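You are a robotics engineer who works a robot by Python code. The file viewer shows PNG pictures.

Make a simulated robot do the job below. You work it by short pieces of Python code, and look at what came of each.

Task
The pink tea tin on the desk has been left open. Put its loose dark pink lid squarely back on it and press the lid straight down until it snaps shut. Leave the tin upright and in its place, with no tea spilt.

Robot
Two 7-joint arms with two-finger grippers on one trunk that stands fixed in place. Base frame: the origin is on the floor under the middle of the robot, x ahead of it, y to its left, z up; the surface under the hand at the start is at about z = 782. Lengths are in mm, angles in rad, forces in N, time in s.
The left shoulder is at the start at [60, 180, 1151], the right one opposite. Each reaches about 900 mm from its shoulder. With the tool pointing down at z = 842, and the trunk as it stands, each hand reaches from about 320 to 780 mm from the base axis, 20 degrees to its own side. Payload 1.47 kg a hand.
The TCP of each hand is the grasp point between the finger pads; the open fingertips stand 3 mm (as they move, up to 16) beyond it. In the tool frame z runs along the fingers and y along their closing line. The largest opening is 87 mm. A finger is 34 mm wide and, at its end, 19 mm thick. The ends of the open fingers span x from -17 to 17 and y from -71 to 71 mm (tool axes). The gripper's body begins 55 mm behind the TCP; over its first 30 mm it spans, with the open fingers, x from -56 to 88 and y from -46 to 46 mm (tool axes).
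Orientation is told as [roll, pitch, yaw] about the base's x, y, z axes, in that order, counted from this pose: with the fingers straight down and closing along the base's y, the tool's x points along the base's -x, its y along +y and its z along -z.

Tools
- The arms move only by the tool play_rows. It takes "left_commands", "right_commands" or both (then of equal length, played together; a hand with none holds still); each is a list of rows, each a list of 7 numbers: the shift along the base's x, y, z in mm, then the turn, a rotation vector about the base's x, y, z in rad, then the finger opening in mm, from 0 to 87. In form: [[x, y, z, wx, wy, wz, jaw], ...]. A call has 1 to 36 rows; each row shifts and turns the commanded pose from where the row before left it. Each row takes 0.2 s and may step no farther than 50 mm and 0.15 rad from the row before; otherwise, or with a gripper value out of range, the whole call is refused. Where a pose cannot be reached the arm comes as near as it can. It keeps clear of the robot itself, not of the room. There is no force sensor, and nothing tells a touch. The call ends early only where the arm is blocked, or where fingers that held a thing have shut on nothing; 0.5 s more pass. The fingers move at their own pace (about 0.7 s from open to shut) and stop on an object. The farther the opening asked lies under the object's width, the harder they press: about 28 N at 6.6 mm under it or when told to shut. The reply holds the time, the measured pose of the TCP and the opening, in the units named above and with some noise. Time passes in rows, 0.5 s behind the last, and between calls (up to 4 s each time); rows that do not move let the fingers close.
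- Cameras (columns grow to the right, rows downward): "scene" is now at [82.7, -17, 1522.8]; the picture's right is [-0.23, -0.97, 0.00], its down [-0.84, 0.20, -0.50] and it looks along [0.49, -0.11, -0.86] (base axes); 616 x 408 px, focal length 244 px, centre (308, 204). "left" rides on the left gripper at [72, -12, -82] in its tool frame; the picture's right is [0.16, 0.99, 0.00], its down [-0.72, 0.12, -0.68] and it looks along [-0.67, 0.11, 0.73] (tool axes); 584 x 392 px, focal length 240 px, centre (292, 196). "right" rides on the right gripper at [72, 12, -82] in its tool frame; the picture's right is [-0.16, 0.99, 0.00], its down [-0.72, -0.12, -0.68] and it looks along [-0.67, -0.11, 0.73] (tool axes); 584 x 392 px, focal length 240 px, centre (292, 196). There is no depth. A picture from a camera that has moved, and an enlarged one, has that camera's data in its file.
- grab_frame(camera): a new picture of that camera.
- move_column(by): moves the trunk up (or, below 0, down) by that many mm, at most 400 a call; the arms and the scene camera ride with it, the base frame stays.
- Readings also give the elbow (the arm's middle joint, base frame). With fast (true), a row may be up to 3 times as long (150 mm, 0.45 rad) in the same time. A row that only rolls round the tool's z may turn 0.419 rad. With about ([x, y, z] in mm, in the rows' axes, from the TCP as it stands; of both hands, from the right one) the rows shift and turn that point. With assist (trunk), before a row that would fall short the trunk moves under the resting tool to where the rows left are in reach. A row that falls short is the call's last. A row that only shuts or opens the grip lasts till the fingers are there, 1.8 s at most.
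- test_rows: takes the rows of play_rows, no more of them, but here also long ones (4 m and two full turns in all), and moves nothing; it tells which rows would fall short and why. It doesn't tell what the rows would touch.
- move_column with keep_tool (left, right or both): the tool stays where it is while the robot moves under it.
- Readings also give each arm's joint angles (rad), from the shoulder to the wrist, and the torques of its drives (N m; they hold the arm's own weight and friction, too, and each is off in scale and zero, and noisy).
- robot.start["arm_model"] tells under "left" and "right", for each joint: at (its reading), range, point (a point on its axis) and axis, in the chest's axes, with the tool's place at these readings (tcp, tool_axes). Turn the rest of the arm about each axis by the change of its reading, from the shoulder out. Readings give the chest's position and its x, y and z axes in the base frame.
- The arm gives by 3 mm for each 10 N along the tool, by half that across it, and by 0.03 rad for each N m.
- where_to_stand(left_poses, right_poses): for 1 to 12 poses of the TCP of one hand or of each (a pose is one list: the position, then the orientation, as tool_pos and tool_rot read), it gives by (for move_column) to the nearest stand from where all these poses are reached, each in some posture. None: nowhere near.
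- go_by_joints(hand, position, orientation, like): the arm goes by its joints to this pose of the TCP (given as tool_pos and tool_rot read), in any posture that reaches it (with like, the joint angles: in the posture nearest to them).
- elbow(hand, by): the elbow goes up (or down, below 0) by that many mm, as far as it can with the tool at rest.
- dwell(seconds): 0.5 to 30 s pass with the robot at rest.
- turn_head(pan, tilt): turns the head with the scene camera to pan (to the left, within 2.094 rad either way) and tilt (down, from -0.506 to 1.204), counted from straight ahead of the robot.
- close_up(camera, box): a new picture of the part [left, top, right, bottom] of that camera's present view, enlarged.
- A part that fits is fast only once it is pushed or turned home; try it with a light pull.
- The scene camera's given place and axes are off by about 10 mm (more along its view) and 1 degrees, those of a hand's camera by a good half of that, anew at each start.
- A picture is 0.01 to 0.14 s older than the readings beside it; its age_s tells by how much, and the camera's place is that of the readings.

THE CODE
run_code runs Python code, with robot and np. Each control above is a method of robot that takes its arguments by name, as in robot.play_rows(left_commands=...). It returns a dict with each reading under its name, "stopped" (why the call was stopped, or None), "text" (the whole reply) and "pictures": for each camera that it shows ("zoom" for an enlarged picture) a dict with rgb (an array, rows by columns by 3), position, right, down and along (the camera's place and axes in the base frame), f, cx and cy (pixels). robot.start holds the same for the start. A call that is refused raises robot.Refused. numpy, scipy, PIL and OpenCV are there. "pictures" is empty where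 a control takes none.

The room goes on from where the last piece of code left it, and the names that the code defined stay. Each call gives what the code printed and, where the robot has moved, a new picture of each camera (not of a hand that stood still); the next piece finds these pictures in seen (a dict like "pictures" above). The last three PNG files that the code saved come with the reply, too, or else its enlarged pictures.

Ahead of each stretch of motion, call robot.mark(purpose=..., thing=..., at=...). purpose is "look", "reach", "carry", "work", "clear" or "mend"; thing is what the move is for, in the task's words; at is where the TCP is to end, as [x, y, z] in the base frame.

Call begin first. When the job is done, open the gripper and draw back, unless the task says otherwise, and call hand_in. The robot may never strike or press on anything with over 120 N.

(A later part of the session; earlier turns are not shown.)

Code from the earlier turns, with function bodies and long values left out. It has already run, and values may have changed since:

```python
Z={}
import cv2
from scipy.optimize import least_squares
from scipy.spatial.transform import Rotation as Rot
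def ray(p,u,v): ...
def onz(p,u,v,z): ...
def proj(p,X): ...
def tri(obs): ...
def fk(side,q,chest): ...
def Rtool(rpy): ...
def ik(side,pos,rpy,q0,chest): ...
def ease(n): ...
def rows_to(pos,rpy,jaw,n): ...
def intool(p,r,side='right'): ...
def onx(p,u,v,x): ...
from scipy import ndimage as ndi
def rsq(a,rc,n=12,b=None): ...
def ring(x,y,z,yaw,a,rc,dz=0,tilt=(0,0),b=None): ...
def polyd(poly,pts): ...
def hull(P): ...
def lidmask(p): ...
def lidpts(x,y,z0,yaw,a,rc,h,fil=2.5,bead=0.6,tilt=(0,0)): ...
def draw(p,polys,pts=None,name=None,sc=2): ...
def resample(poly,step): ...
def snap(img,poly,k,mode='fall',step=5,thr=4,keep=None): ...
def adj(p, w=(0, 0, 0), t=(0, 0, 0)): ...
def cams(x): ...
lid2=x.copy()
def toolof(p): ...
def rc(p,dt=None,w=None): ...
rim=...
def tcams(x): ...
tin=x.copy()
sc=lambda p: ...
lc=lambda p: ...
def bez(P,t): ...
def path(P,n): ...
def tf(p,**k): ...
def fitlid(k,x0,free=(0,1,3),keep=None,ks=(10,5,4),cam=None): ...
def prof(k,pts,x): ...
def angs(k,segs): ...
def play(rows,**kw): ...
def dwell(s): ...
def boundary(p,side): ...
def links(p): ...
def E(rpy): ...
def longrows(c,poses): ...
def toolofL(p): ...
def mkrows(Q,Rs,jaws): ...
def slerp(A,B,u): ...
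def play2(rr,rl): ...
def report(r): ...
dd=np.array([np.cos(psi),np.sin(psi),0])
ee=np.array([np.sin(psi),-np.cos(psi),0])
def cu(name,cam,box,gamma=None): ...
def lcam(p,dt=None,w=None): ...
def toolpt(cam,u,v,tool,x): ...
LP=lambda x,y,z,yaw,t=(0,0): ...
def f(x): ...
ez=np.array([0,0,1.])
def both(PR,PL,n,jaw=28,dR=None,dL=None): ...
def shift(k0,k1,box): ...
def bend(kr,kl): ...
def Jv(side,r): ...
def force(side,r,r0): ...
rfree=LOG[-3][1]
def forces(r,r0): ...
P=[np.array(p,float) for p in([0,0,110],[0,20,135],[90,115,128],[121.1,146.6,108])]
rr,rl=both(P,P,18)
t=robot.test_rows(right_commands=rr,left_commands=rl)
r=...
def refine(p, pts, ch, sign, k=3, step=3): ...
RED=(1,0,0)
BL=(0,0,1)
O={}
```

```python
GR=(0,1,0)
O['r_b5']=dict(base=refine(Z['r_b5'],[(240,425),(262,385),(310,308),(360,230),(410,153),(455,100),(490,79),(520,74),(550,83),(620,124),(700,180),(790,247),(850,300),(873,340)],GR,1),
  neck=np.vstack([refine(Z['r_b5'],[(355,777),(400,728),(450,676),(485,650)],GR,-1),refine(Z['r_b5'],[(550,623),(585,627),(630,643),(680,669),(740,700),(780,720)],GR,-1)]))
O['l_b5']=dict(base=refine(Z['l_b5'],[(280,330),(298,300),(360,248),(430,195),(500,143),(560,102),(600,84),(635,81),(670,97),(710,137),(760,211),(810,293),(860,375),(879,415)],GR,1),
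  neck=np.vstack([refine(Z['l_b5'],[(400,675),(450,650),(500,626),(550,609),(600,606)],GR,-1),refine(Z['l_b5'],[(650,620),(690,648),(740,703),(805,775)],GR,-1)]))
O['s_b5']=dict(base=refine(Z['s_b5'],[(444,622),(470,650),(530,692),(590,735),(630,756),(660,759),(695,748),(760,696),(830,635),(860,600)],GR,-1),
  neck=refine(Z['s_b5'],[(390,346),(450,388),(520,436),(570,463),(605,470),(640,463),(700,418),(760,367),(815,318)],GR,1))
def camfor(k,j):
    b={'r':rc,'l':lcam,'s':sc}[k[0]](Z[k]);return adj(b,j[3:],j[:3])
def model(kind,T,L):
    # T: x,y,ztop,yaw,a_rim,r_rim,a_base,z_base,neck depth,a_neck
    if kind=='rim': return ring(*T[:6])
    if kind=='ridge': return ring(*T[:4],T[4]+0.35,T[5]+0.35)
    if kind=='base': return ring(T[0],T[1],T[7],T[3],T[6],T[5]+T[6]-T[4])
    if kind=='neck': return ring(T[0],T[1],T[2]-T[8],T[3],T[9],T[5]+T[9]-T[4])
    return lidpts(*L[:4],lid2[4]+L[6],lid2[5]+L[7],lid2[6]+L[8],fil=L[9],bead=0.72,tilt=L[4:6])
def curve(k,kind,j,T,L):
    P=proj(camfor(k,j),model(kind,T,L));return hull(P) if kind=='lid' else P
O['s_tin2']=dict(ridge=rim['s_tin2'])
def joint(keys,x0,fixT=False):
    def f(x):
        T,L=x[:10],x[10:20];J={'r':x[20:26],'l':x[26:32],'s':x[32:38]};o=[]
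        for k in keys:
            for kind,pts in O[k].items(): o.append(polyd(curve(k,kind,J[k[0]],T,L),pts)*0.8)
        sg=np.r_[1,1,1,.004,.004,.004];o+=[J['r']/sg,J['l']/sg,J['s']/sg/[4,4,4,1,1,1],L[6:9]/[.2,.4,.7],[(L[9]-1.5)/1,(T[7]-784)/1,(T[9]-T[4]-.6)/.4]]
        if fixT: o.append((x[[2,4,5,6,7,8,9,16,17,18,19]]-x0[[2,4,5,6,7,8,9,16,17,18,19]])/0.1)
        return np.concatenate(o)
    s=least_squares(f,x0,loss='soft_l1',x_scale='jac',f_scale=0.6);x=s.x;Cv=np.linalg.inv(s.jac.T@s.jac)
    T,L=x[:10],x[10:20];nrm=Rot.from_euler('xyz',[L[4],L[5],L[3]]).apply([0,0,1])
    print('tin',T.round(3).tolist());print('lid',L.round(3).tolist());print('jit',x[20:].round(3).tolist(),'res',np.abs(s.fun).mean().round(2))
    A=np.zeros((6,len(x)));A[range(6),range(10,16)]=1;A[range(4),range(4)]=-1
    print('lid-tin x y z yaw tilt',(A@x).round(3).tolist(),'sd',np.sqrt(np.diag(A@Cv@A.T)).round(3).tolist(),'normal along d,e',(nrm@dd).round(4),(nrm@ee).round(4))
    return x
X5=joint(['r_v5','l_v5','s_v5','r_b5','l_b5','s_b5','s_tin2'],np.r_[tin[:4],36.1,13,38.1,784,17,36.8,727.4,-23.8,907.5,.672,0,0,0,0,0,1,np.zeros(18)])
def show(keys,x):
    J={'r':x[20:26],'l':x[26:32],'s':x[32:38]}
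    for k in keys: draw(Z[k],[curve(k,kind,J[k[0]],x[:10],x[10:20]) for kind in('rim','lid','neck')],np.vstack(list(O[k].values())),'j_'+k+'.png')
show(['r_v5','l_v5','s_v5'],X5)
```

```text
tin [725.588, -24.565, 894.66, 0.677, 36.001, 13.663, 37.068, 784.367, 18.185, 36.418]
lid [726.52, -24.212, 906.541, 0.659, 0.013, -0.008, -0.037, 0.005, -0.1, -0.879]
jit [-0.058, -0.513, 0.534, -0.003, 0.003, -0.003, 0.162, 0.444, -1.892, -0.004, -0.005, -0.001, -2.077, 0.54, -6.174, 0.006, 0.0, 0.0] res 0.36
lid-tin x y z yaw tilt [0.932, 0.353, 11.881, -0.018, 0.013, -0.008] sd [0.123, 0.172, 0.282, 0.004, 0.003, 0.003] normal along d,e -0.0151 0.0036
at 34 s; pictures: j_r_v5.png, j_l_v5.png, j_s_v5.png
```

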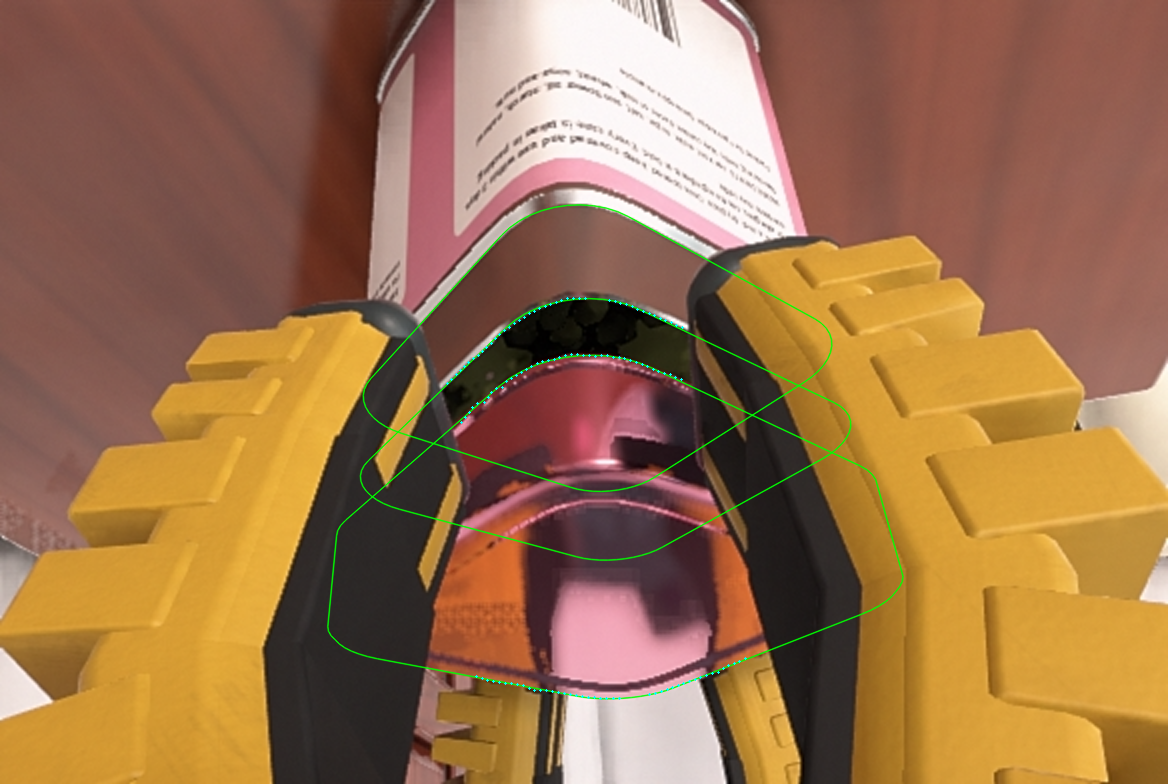

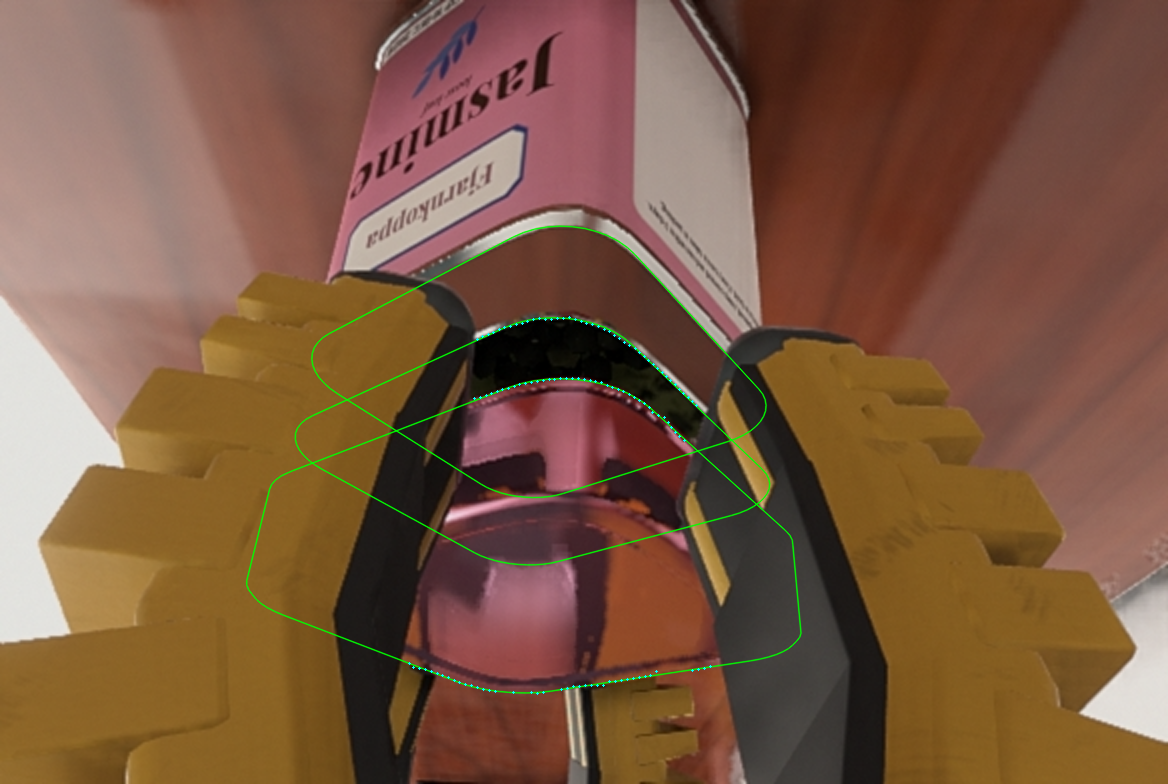

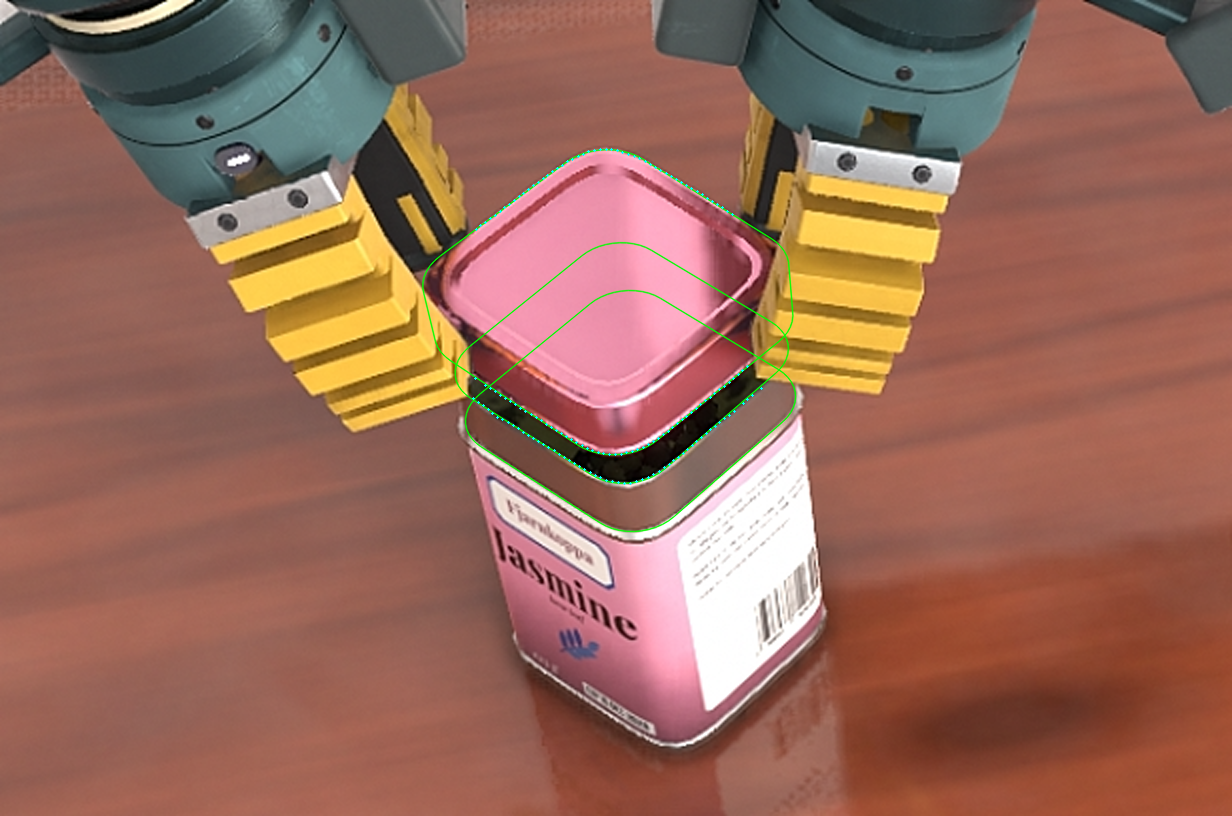

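```python
sh=np.array([-0.93,-0.35,0]);w=0.017;Rz=E([0,0,w])
r=play2(*both([sh+56*w*ee-8.4*ez],[sh-56*w*ee-9.6*ez],4,dR=Rz,dL=Rz));r_h2=r
cu("r_v6","right",[190,70,410,280],0.7);cu("l_v6","left",[185,70,405,280],0.5);cu("s_v6","scene",[232,112,302,176])
```

```text
t 35.5 stopped None chest [29.4, 1.4, 1150.7]
right cmd [720.28 -75.28 919.2 ] [-0.0, -0.3, 1.476] cam [720.55 -79.4  918.36] read [719.4, -79.6, 920.0] [0.002, -0.295, 1.471] w 31.1 
    tq [-13.66, -23.6, 9.69, -4.35, 1.65, -0.62, -0.1] q [0.141, 1.246, 0.421, 0.942, -0.539, 1.019, -1.185]
left cmd [730.18  27.65 917.8 ] [0.0, -0.3, -1.665] cam [733.05  30.51 918.79] read [733.0, 31.9, 919.7] [0.0, -0.293, -1.667] w 30.4 
    tq [-13.04, -23.09, 7.68, -1.86, 1.7, -0.45, -0.02] q [0.054, 1.4, 0.511, 0.675, -0.606, 1.197, -1.354]
at 36 s; pictures: scene, right, left, r_v6.png, l_v6.png, s_v6.png
```

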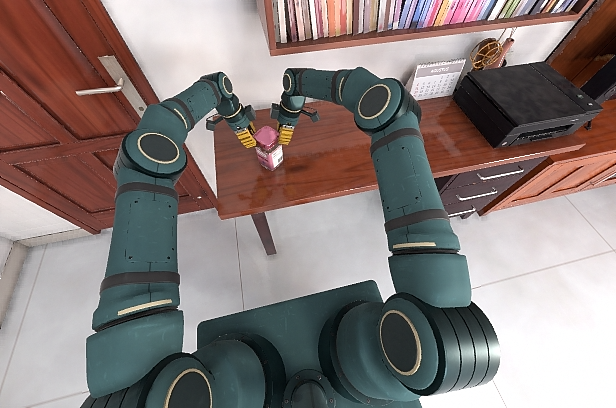

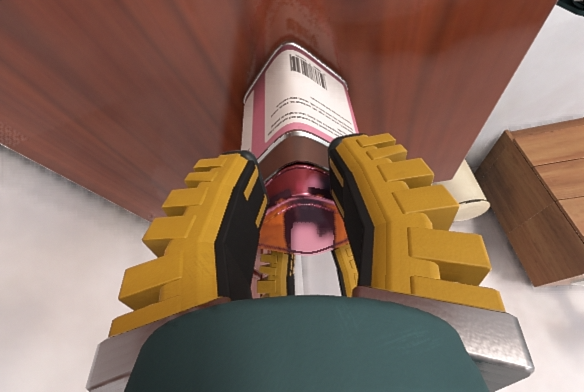

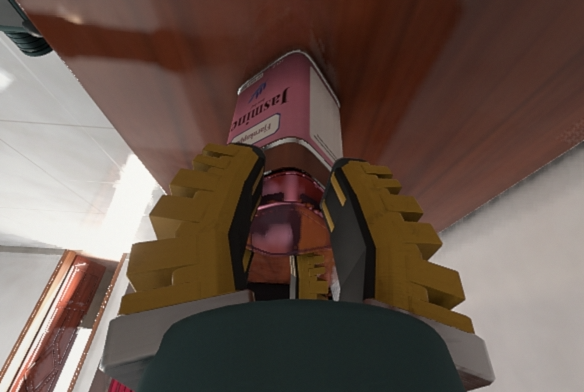

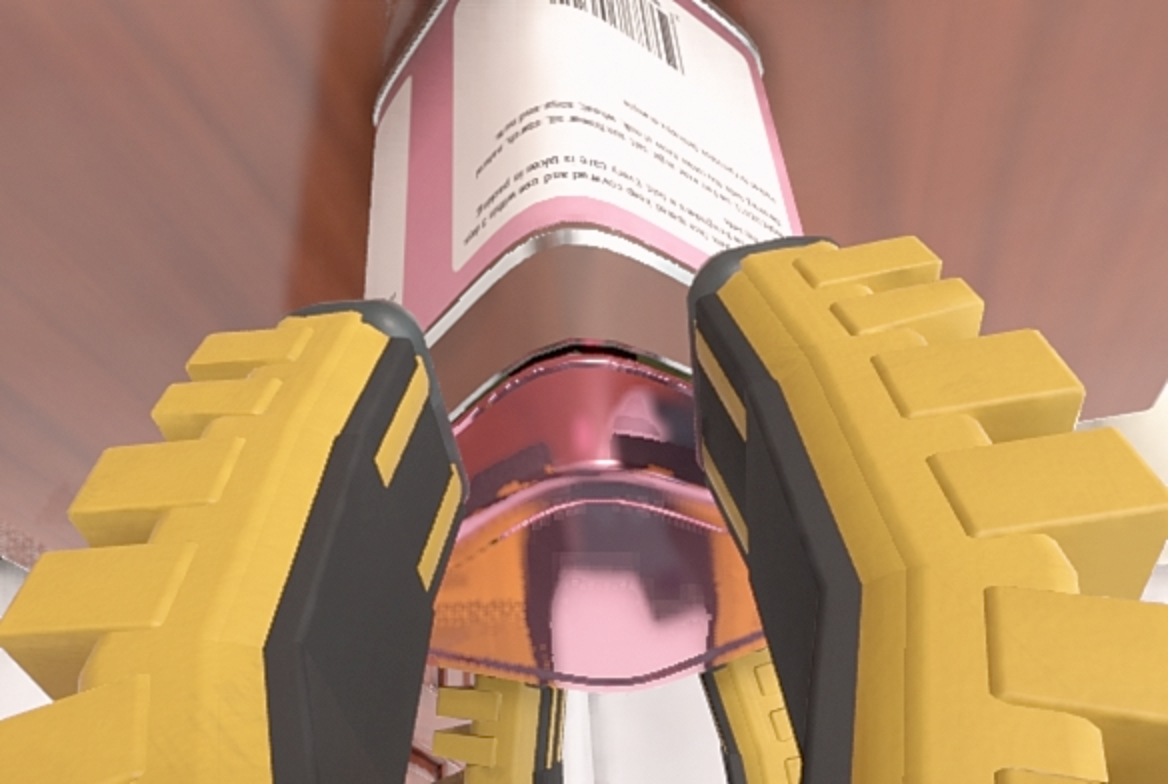

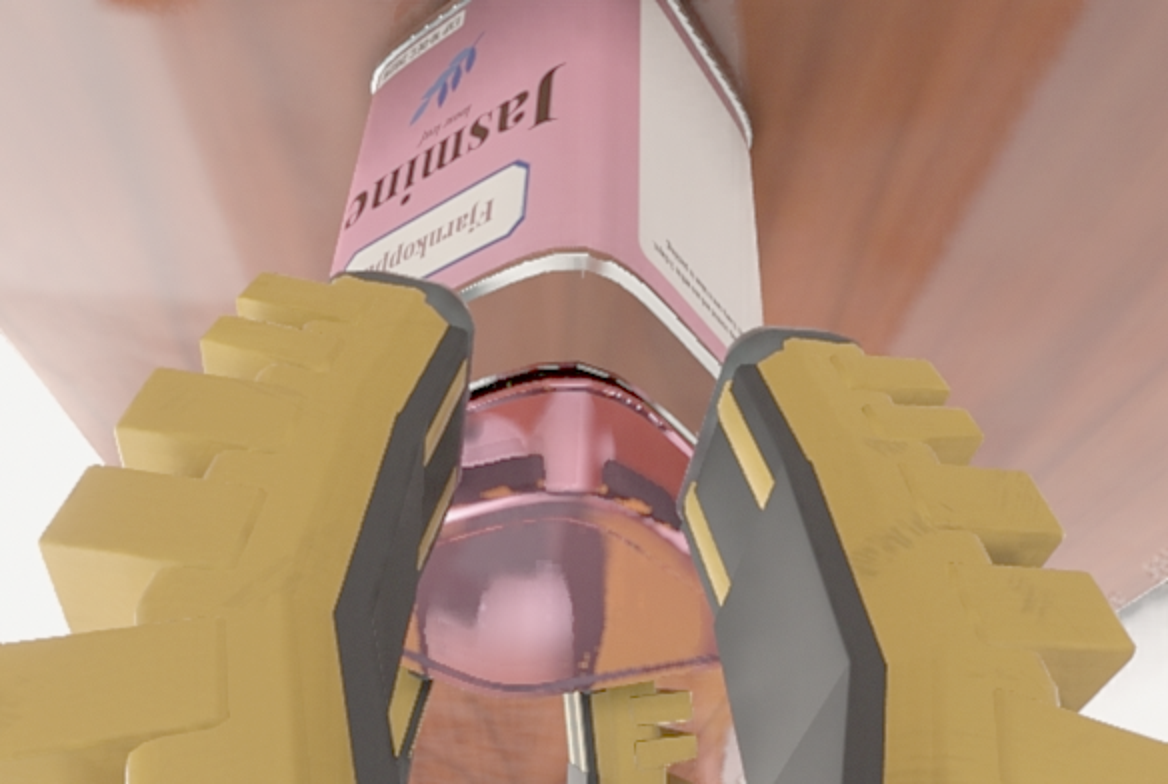

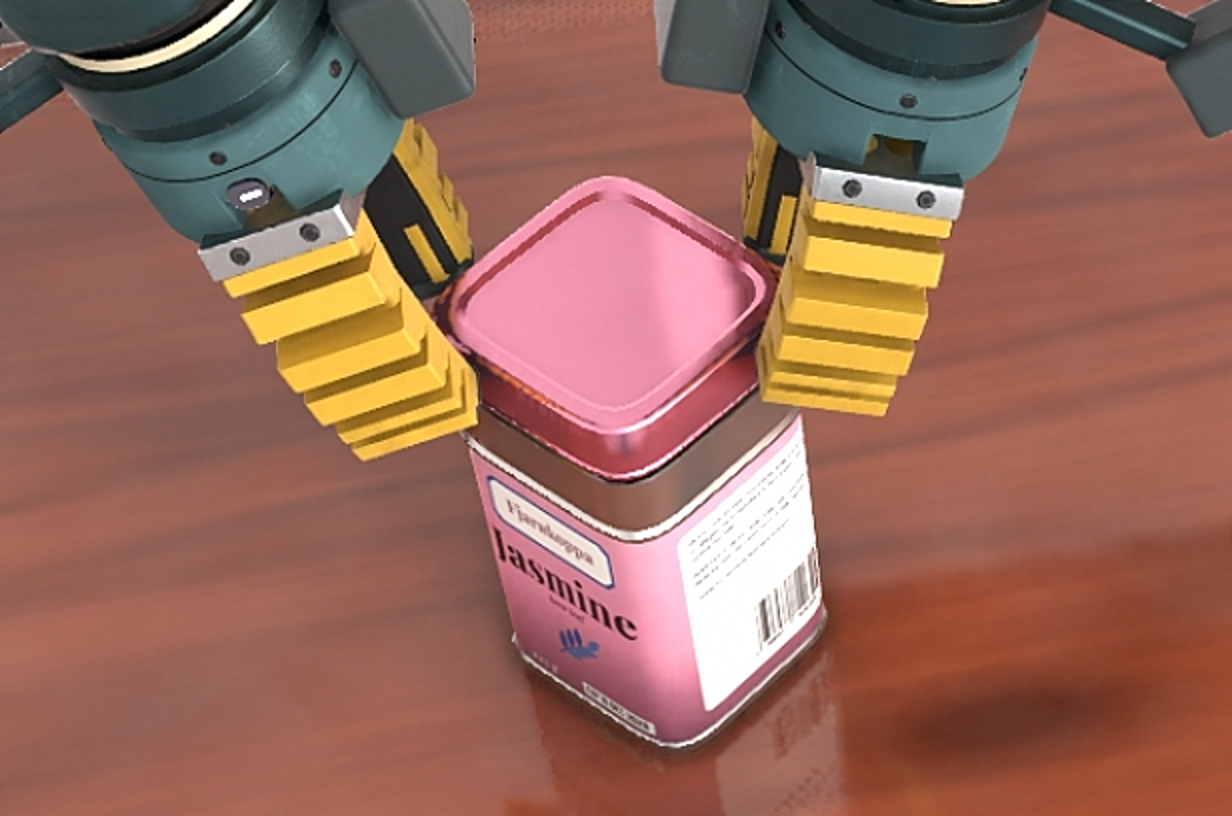

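```python
cu("r_b6","right",[225,25,375,150],0.7);cu("l_b6","left",[215,30,365,160],0.5);cu("s_b6","scene",[245,126,293,174])
def carry_pts(k0,k1,kind,x,ch,sign,k=4):
    # takes the tin's edge points from an old picture to a new one, through the model's plane
    J={'r':x[20:26],'l':x[26:32],'s':x[32:38]}[k0[0]];z=model(kind,x[:10],x[10:20])[0,2];P=O[k0][kind]
    W=np.array([onz(camfor(k0,J),u,v,z) for u,v in P]);Q=proj(camfor(k1,J),W);cut=np.where(np.linalg.norm(np.diff(P,axis=0),axis=1)>12)[0]+1
    return np.vstack([refine(Z[k1],ndi.uniform_filter1d(s,3,axis=0,mode='nearest')*2,ch,sign,k) for s in np.split(Q,cut) if len(s)>4])
for c_,sb,sn in(('r',1,-1),('l',1,-1),('s',-1,1)):
    O[c_+'_b6']=dict(base=carry_pts(c_+'_b5',c_+'_b6','base',X5,GR,sb))
O['s_b6']['neck']=carry_pts('s_b5','s_b6','neck',X5,GR,1)[3:-3]
O['r_v6']=dict(rim=refine(Z['r_v6'],[(455,418),(480,395),(510,370),(540,353),(570,345),(600,344),(630,351),(660,362),(686,375)],RED,-1,k=2),
 neck=refine(Z['r_v6'],[(435,346),(470,308),(510,271),(540,252),(575,244),(610,248),(650,266),(688,286)],GR,-1),
 lid=np.vstack([refine(Z['r_v6'],[(490,394),(520,373),(550,359),(585,353),(620,357),(655,369),(686,383)],RED,1,k=2),refine(Z['r_v6'],[(470,674),(500,679),(560,688),(600,692),(650,685),(700,671),(750,652)],(1,-2,1),-1)]))
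O['l_v6']=dict(rim=refine(Z['l_v6'],[(472,389),(500,379),(530,369),(560,365),(590,369),(620,384),(655,411),(692,443)],RED,-1,k=2),
 neck=refine(Z['l_v6'],[(472,302),(510,285),(550,272),(585,270),(615,282),(650,310),(712,370)],GR,-1),
 lid=np.vstack([refine(Z['l_v6'],[(474,398),(510,385),(545,377),(580,376),(610,385),(640,401)],RED,1,k=2),refine(Z['l_v6'],[(410,665),(450,683),(490,692),(530,696),(570,693),(640,682),(712,670)],(1,-2,1),-1)]))
O['s_v6']=dict(lid=np.vstack([refine(Z['s_v6'],[(482,406),(520,431),(570,464),(598,479),(625,483),(650,474),(700,433),(752,390)],RED,-1,k=2),refine(Z['s_v6'],[(480,256),(525,222),(570,188),(595,176),(620,175),(645,186),(695,215),(740,242)],BL,1)]))
x0=X5.copy();x0[12]-=8.7
X6=joint(['r_v6','l_v6','s_v6','r_b6','l_b6','s_b6','s_tin2'],x0,True);show(['r_v6','l_v6','s_v6'],X6)
```

```text
tin [726.4, -24.317, 894.678, 0.676, 36.019, 13.663, 37.087, 784.357, 18.17, 36.397]
lid [726.719, -24.24, 897.912, 0.669, 0.003, 0.001, -0.049, 0.009, -0.11, -0.867]
jit [0.23, -0.541, -0.446, -0.004, 0.001, 0.001, -0.154, 0.494, -1.0, -0.003, -0.003, -0.001, -1.153, 0.331, -5.412, 0.005, -0.0, 0.0] res 0.32
lid-tin x y z yaw tilt [0.319, 0.077, 3.235, -0.007, 0.003, 0.001] sd [0.135, 0.173, 0.145, 0.004, 0.004, 0.003] normal along d,e -0.0019 0.0028
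at 36 s; pictures: j_r_v6.png, j_l_v6.png, j_s_v6.png
```

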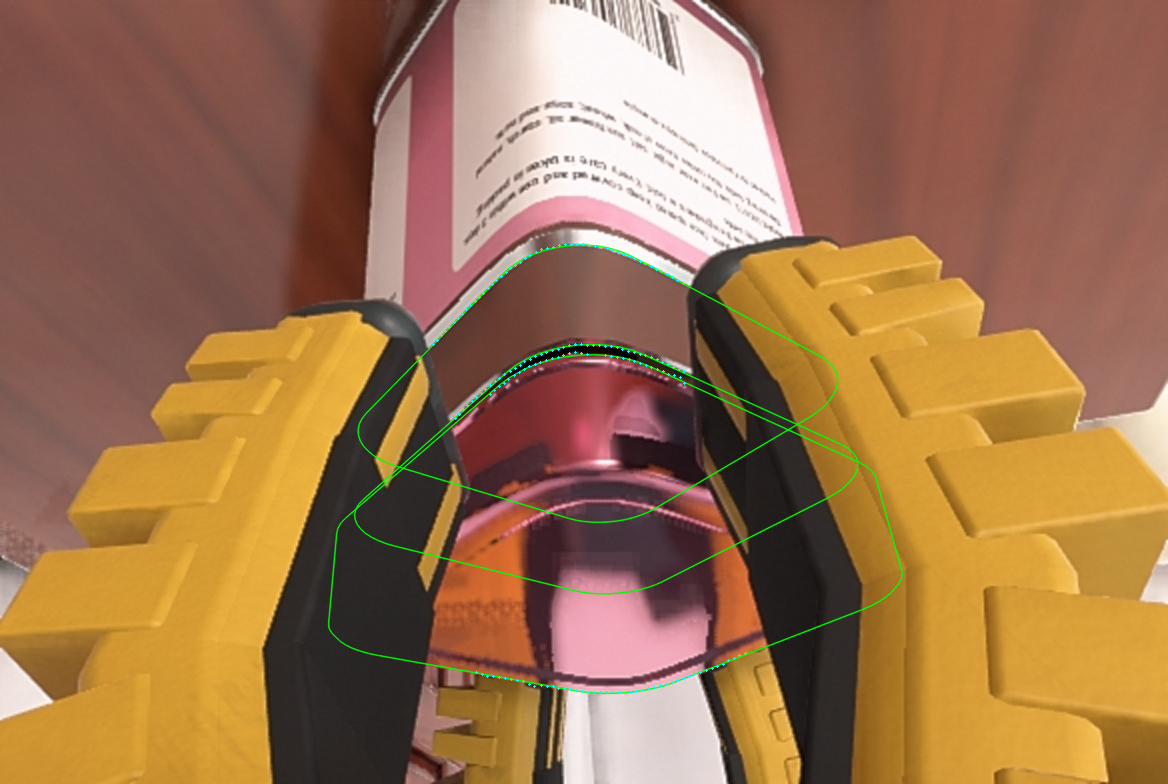

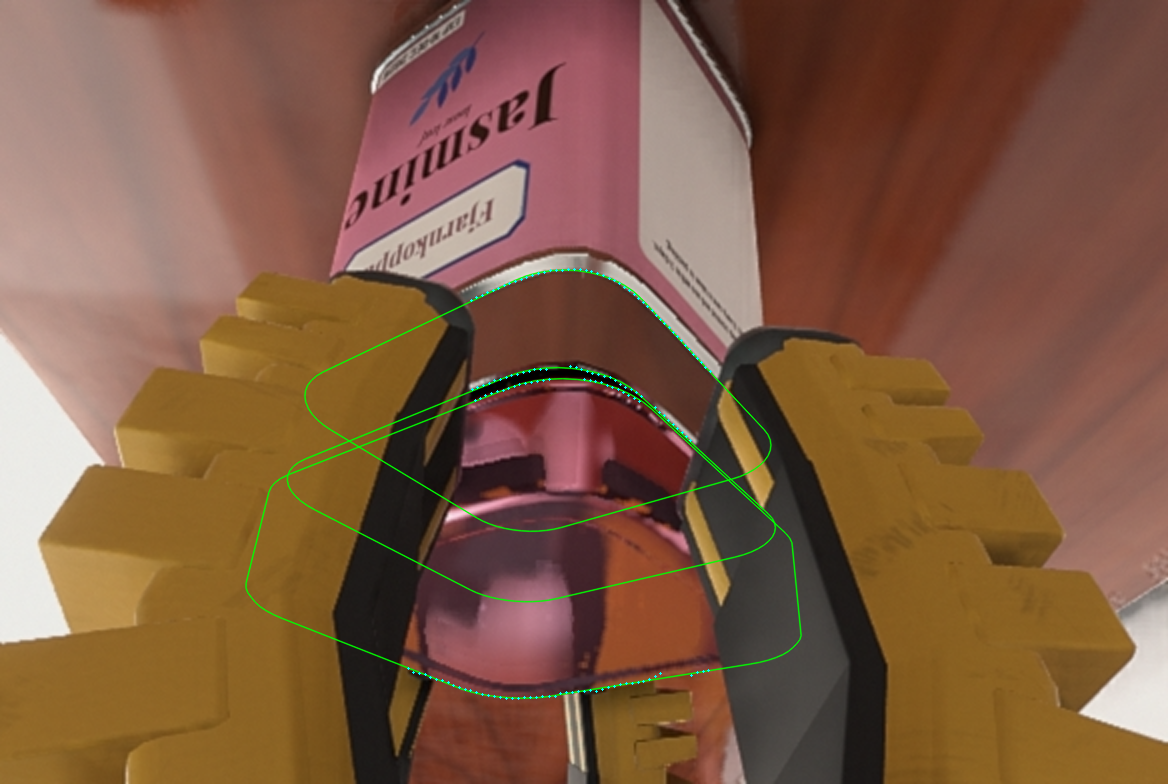

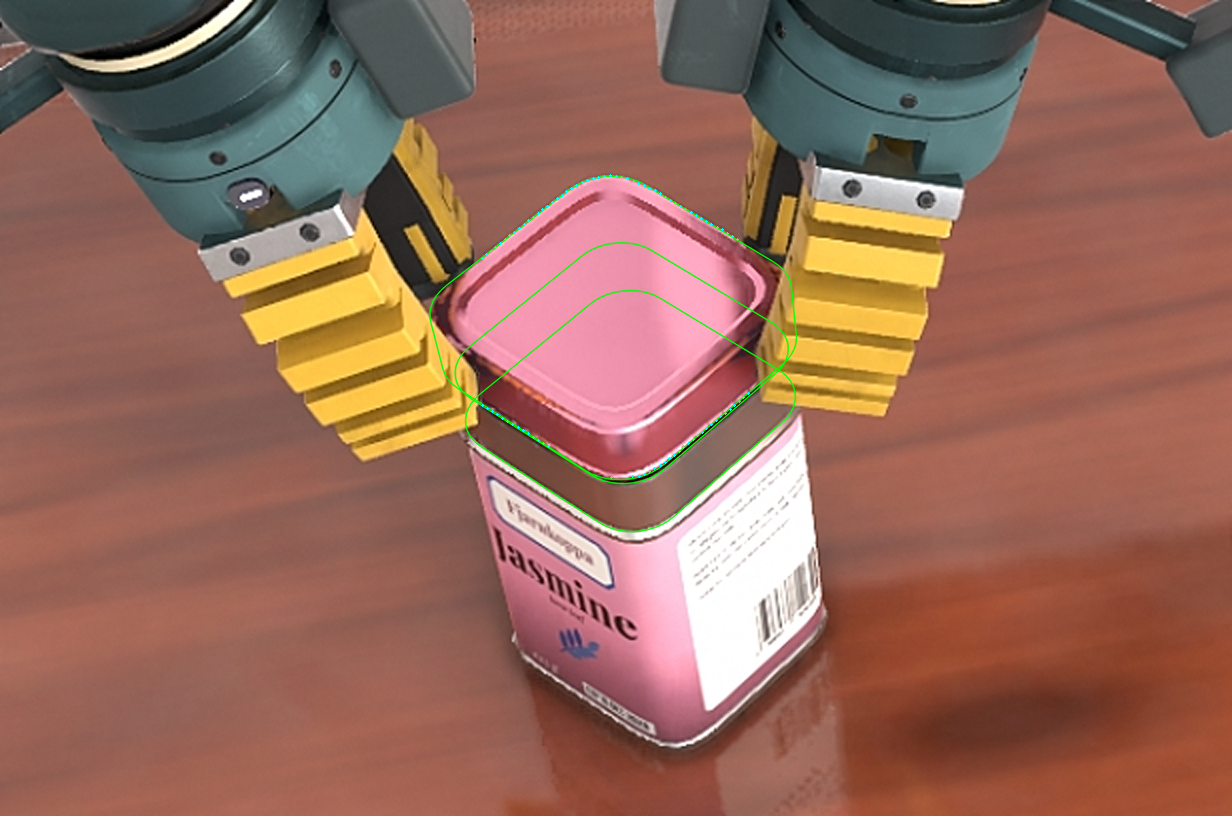

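```python
sh=np.array([-0.3,-0.05,0]);w=0.006;Rz=E([0,0,w])
r=play2(*both([sh+56*w*ee-2*ez,sh+56*w*ee-9*ez],[sh-56*w*ee-2*ez,sh-56*w*ee-9*ez],4,dR=Rz,dL=Rz));r_h3=r
forces(r,r_h2)
cu("r_v7","right",[190,70,410,280],0.7);cu("l_v7","left",[185,70,405,280],0.5);cu("s_v7","scene",[232,112,302,176])
print('lid in hand',shift('r_v6','r_v7',(480,380,680,540)),shift('l_v6','l_v7',(480,410,670,560)),'tin',shift('s_v6','s_v7',(500,560,800,740)),'lid',shift('s_v6','s_v7',(520,190,720,420)))
```

```text
t 37.0 stopped None chest [29.3, 1.4, 1150.7]
right cmd [720.31 -75.37 910.2 ] [-0.0, -0.3, 1.482] cam [721.29 -79.33 910.07] read [720.1, -78.1, 909.5] [0.005, -0.295, 1.481] w 31.1 
    tq [-14.46, -22.55, 9.87, -4.69, 1.7, -0.69, -0.14] q [0.145, 1.264, 0.419, 0.932, -0.541, 1.016, -1.201]
left cmd [729.54  27.64 908.8 ] [0.0, -0.3, -1.659] cam [730.83  30.15 909.89] read [731.2, 31.2, 910.7] [0.002, -0.293, -1.658] w 30.9 
    tq [-13.08, -22.97, 8.06, -2.07, 1.67, -0.67, 0.15] q [0.058, 1.407, 0.506, 0.688, -0.607, 1.176, -1.346]
right force by the hand: along 0.8 side 0.3 up -0.6 [3.06]
left force by the hand: along -0.3 side 1.1 up -0.3 [3.23]
lid in hand (np.float64(0.3), np.float64(-0.2), 0.94) (np.float64(0.1), np.float64(-0.2), 0.95) tin (np.float64(-0.1), np.float64(-0.1), 1.0) lid (np.float64(2.7), np.float64(13.3), 0.96)
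at 37 s; pictures: scene, right, left, r_v7.png, l_v7.png, s_v7.png
```

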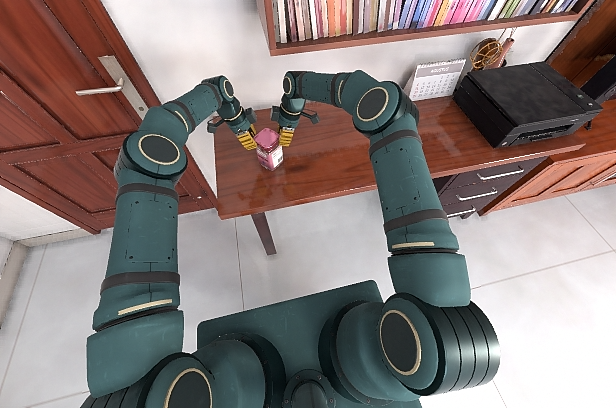

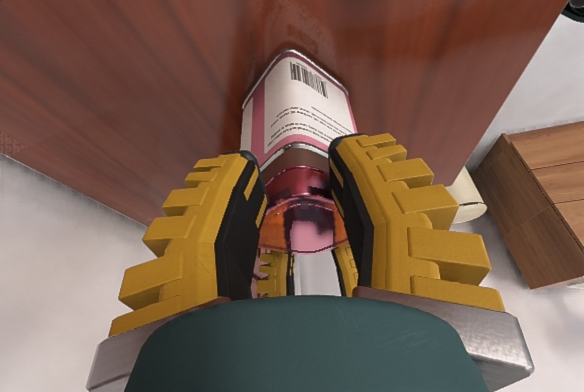

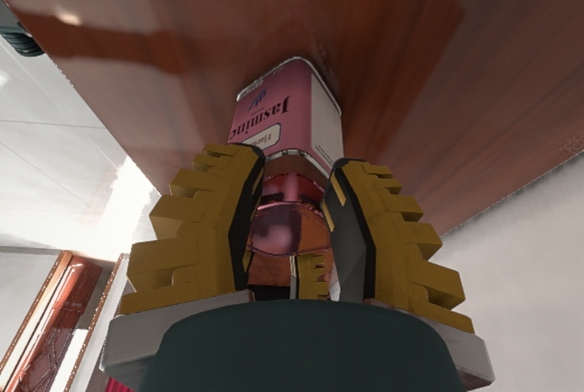

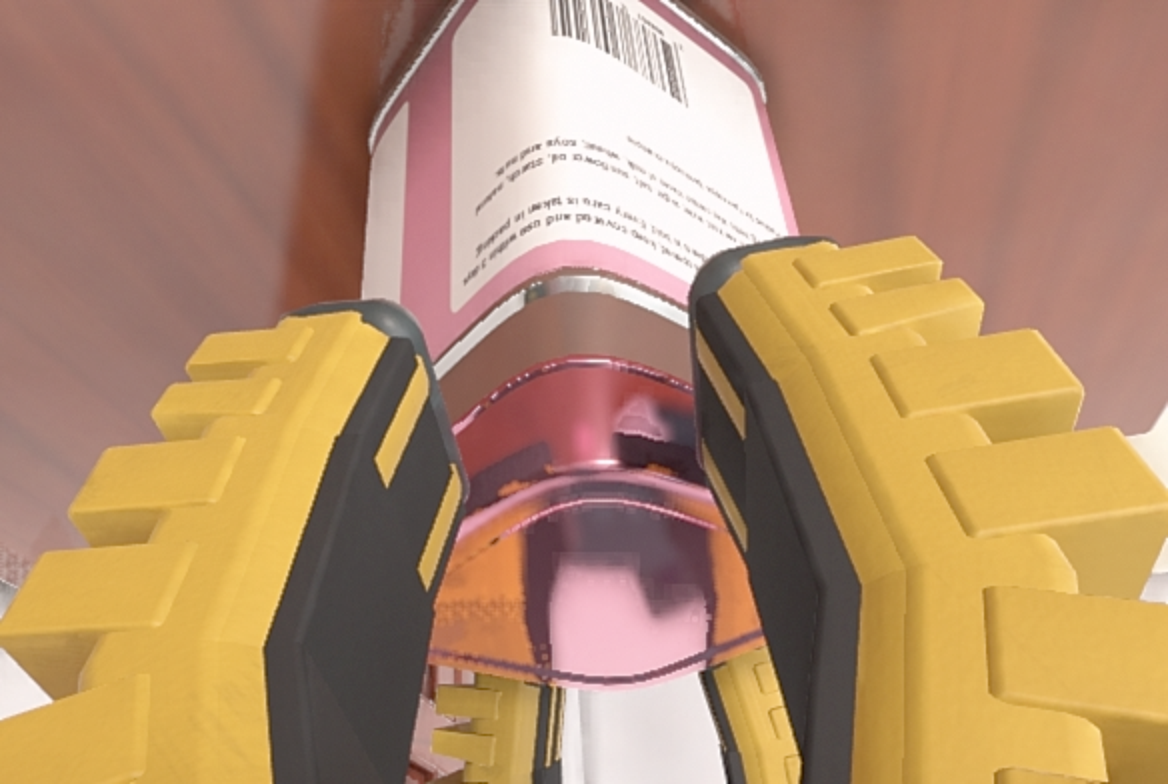

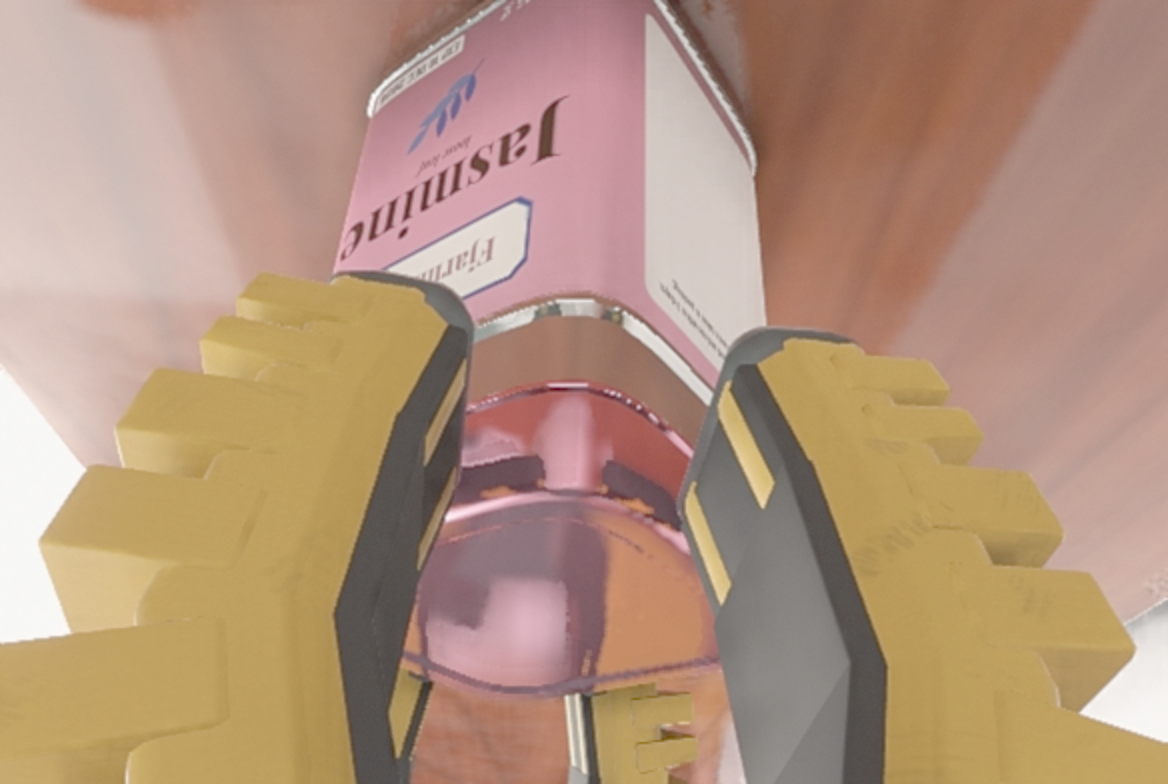

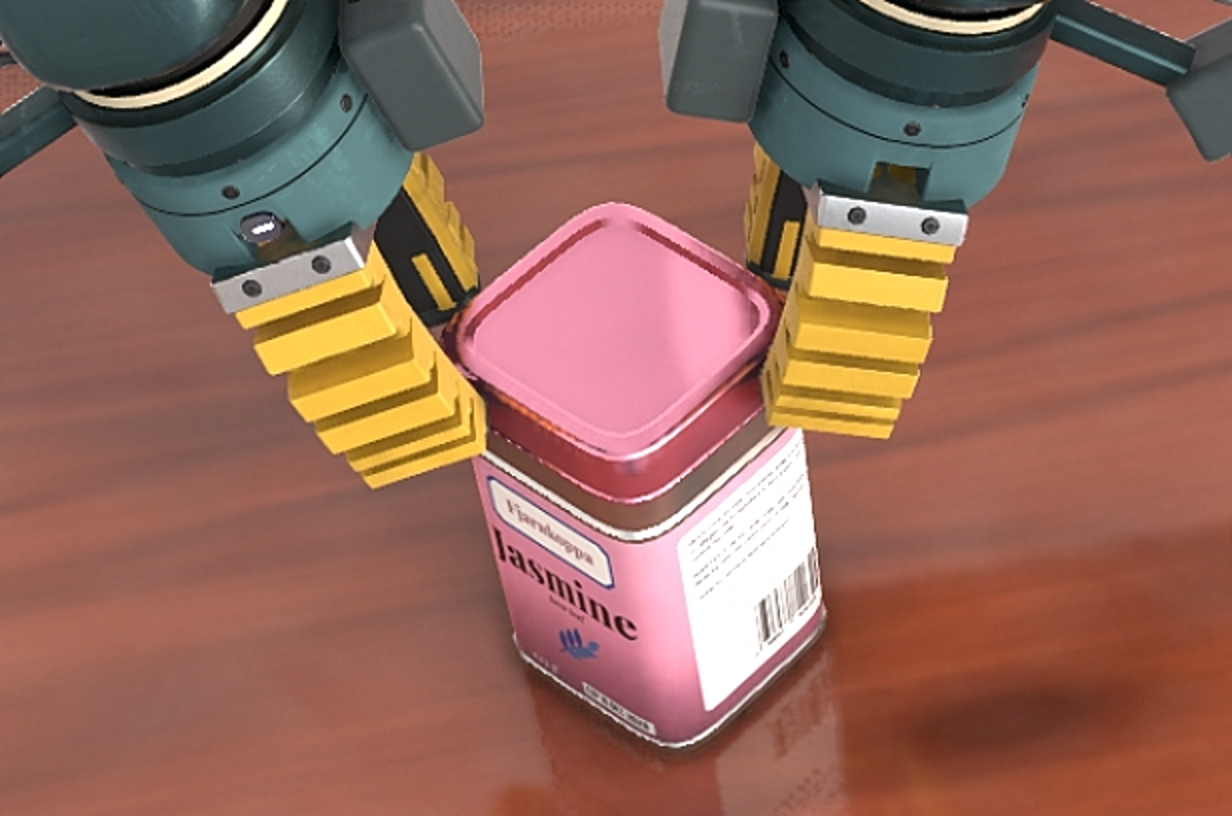

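```python
robot.mark(purpose="work",thing="dark pink lid",at=[720,-79,898])
r=play2(*both([-12*ez],[-12*ez],5));r_h4=r
forces(r,r_h2)
cu("r_v8","right",[190,70,410,280],0.7);cu("l_v8","left",[185,70,405,280],0.5);cu("s_v8","scene",[232,112,302,176])
print('lid in hand',shift('r_v7','r_v8',(480,380,680,540)),shift('l_v7','l_v8',(480,410,670,560)),'tin',shift('s_v6','s_v8',(500,560,800,740)),'lid',shift('s_v7','s_v8',(520,215,720,445)))
```

```text
t 38.2 stopped None chest [30.5, -0.0, 1151.8]
right cmd [720.31 -75.37 898.2 ] [-0.0, -0.3, 1.482] cam [720.65 -78.14 900.79] read [720.4, -79.1, 900.3] [-0.001, -0.299, 1.482] w 31.7 
    tq [-13.27, -20.89, 8.96, -3.6, 1.6, -0.61, -0.08] q [0.147, 1.283, 0.417, 0.92, -0.543, 1.004, -1.206]
left cmd [729.54  27.64 896.8 ] [0.0, -0.3, -1.659] cam [731.48  30.98 901.04] read [731.2, 32.0, 900.5] [0.003, -0.295, -1.658] w 31.2 
    tq [-14.31, -18.97, 6.95, -0.74, 1.68, -0.68, 0.02] q [0.063, 1.424, 0.503, 0.675, -0.607, 1.164, -1.353]
right force by the hand: along 0.9 side 0.2 up -3.9 [0.57]
left force by the hand: along -2.3 side 1.3 up -5.7 [3.71]
lid in hand (np.float64(0.2), np.float64(0.6), 0.92) (np.float64(0.2), np.float64(0.6), 0.95) tin (np.float64(-0.2), np.float64(0.1), 0.99) lid (np.float64(0.4), np.float64(13.1), 0.95)
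at 38 s; pictures: scene, right, left, r_v8.png, l_v8.png, s_v8.png
```

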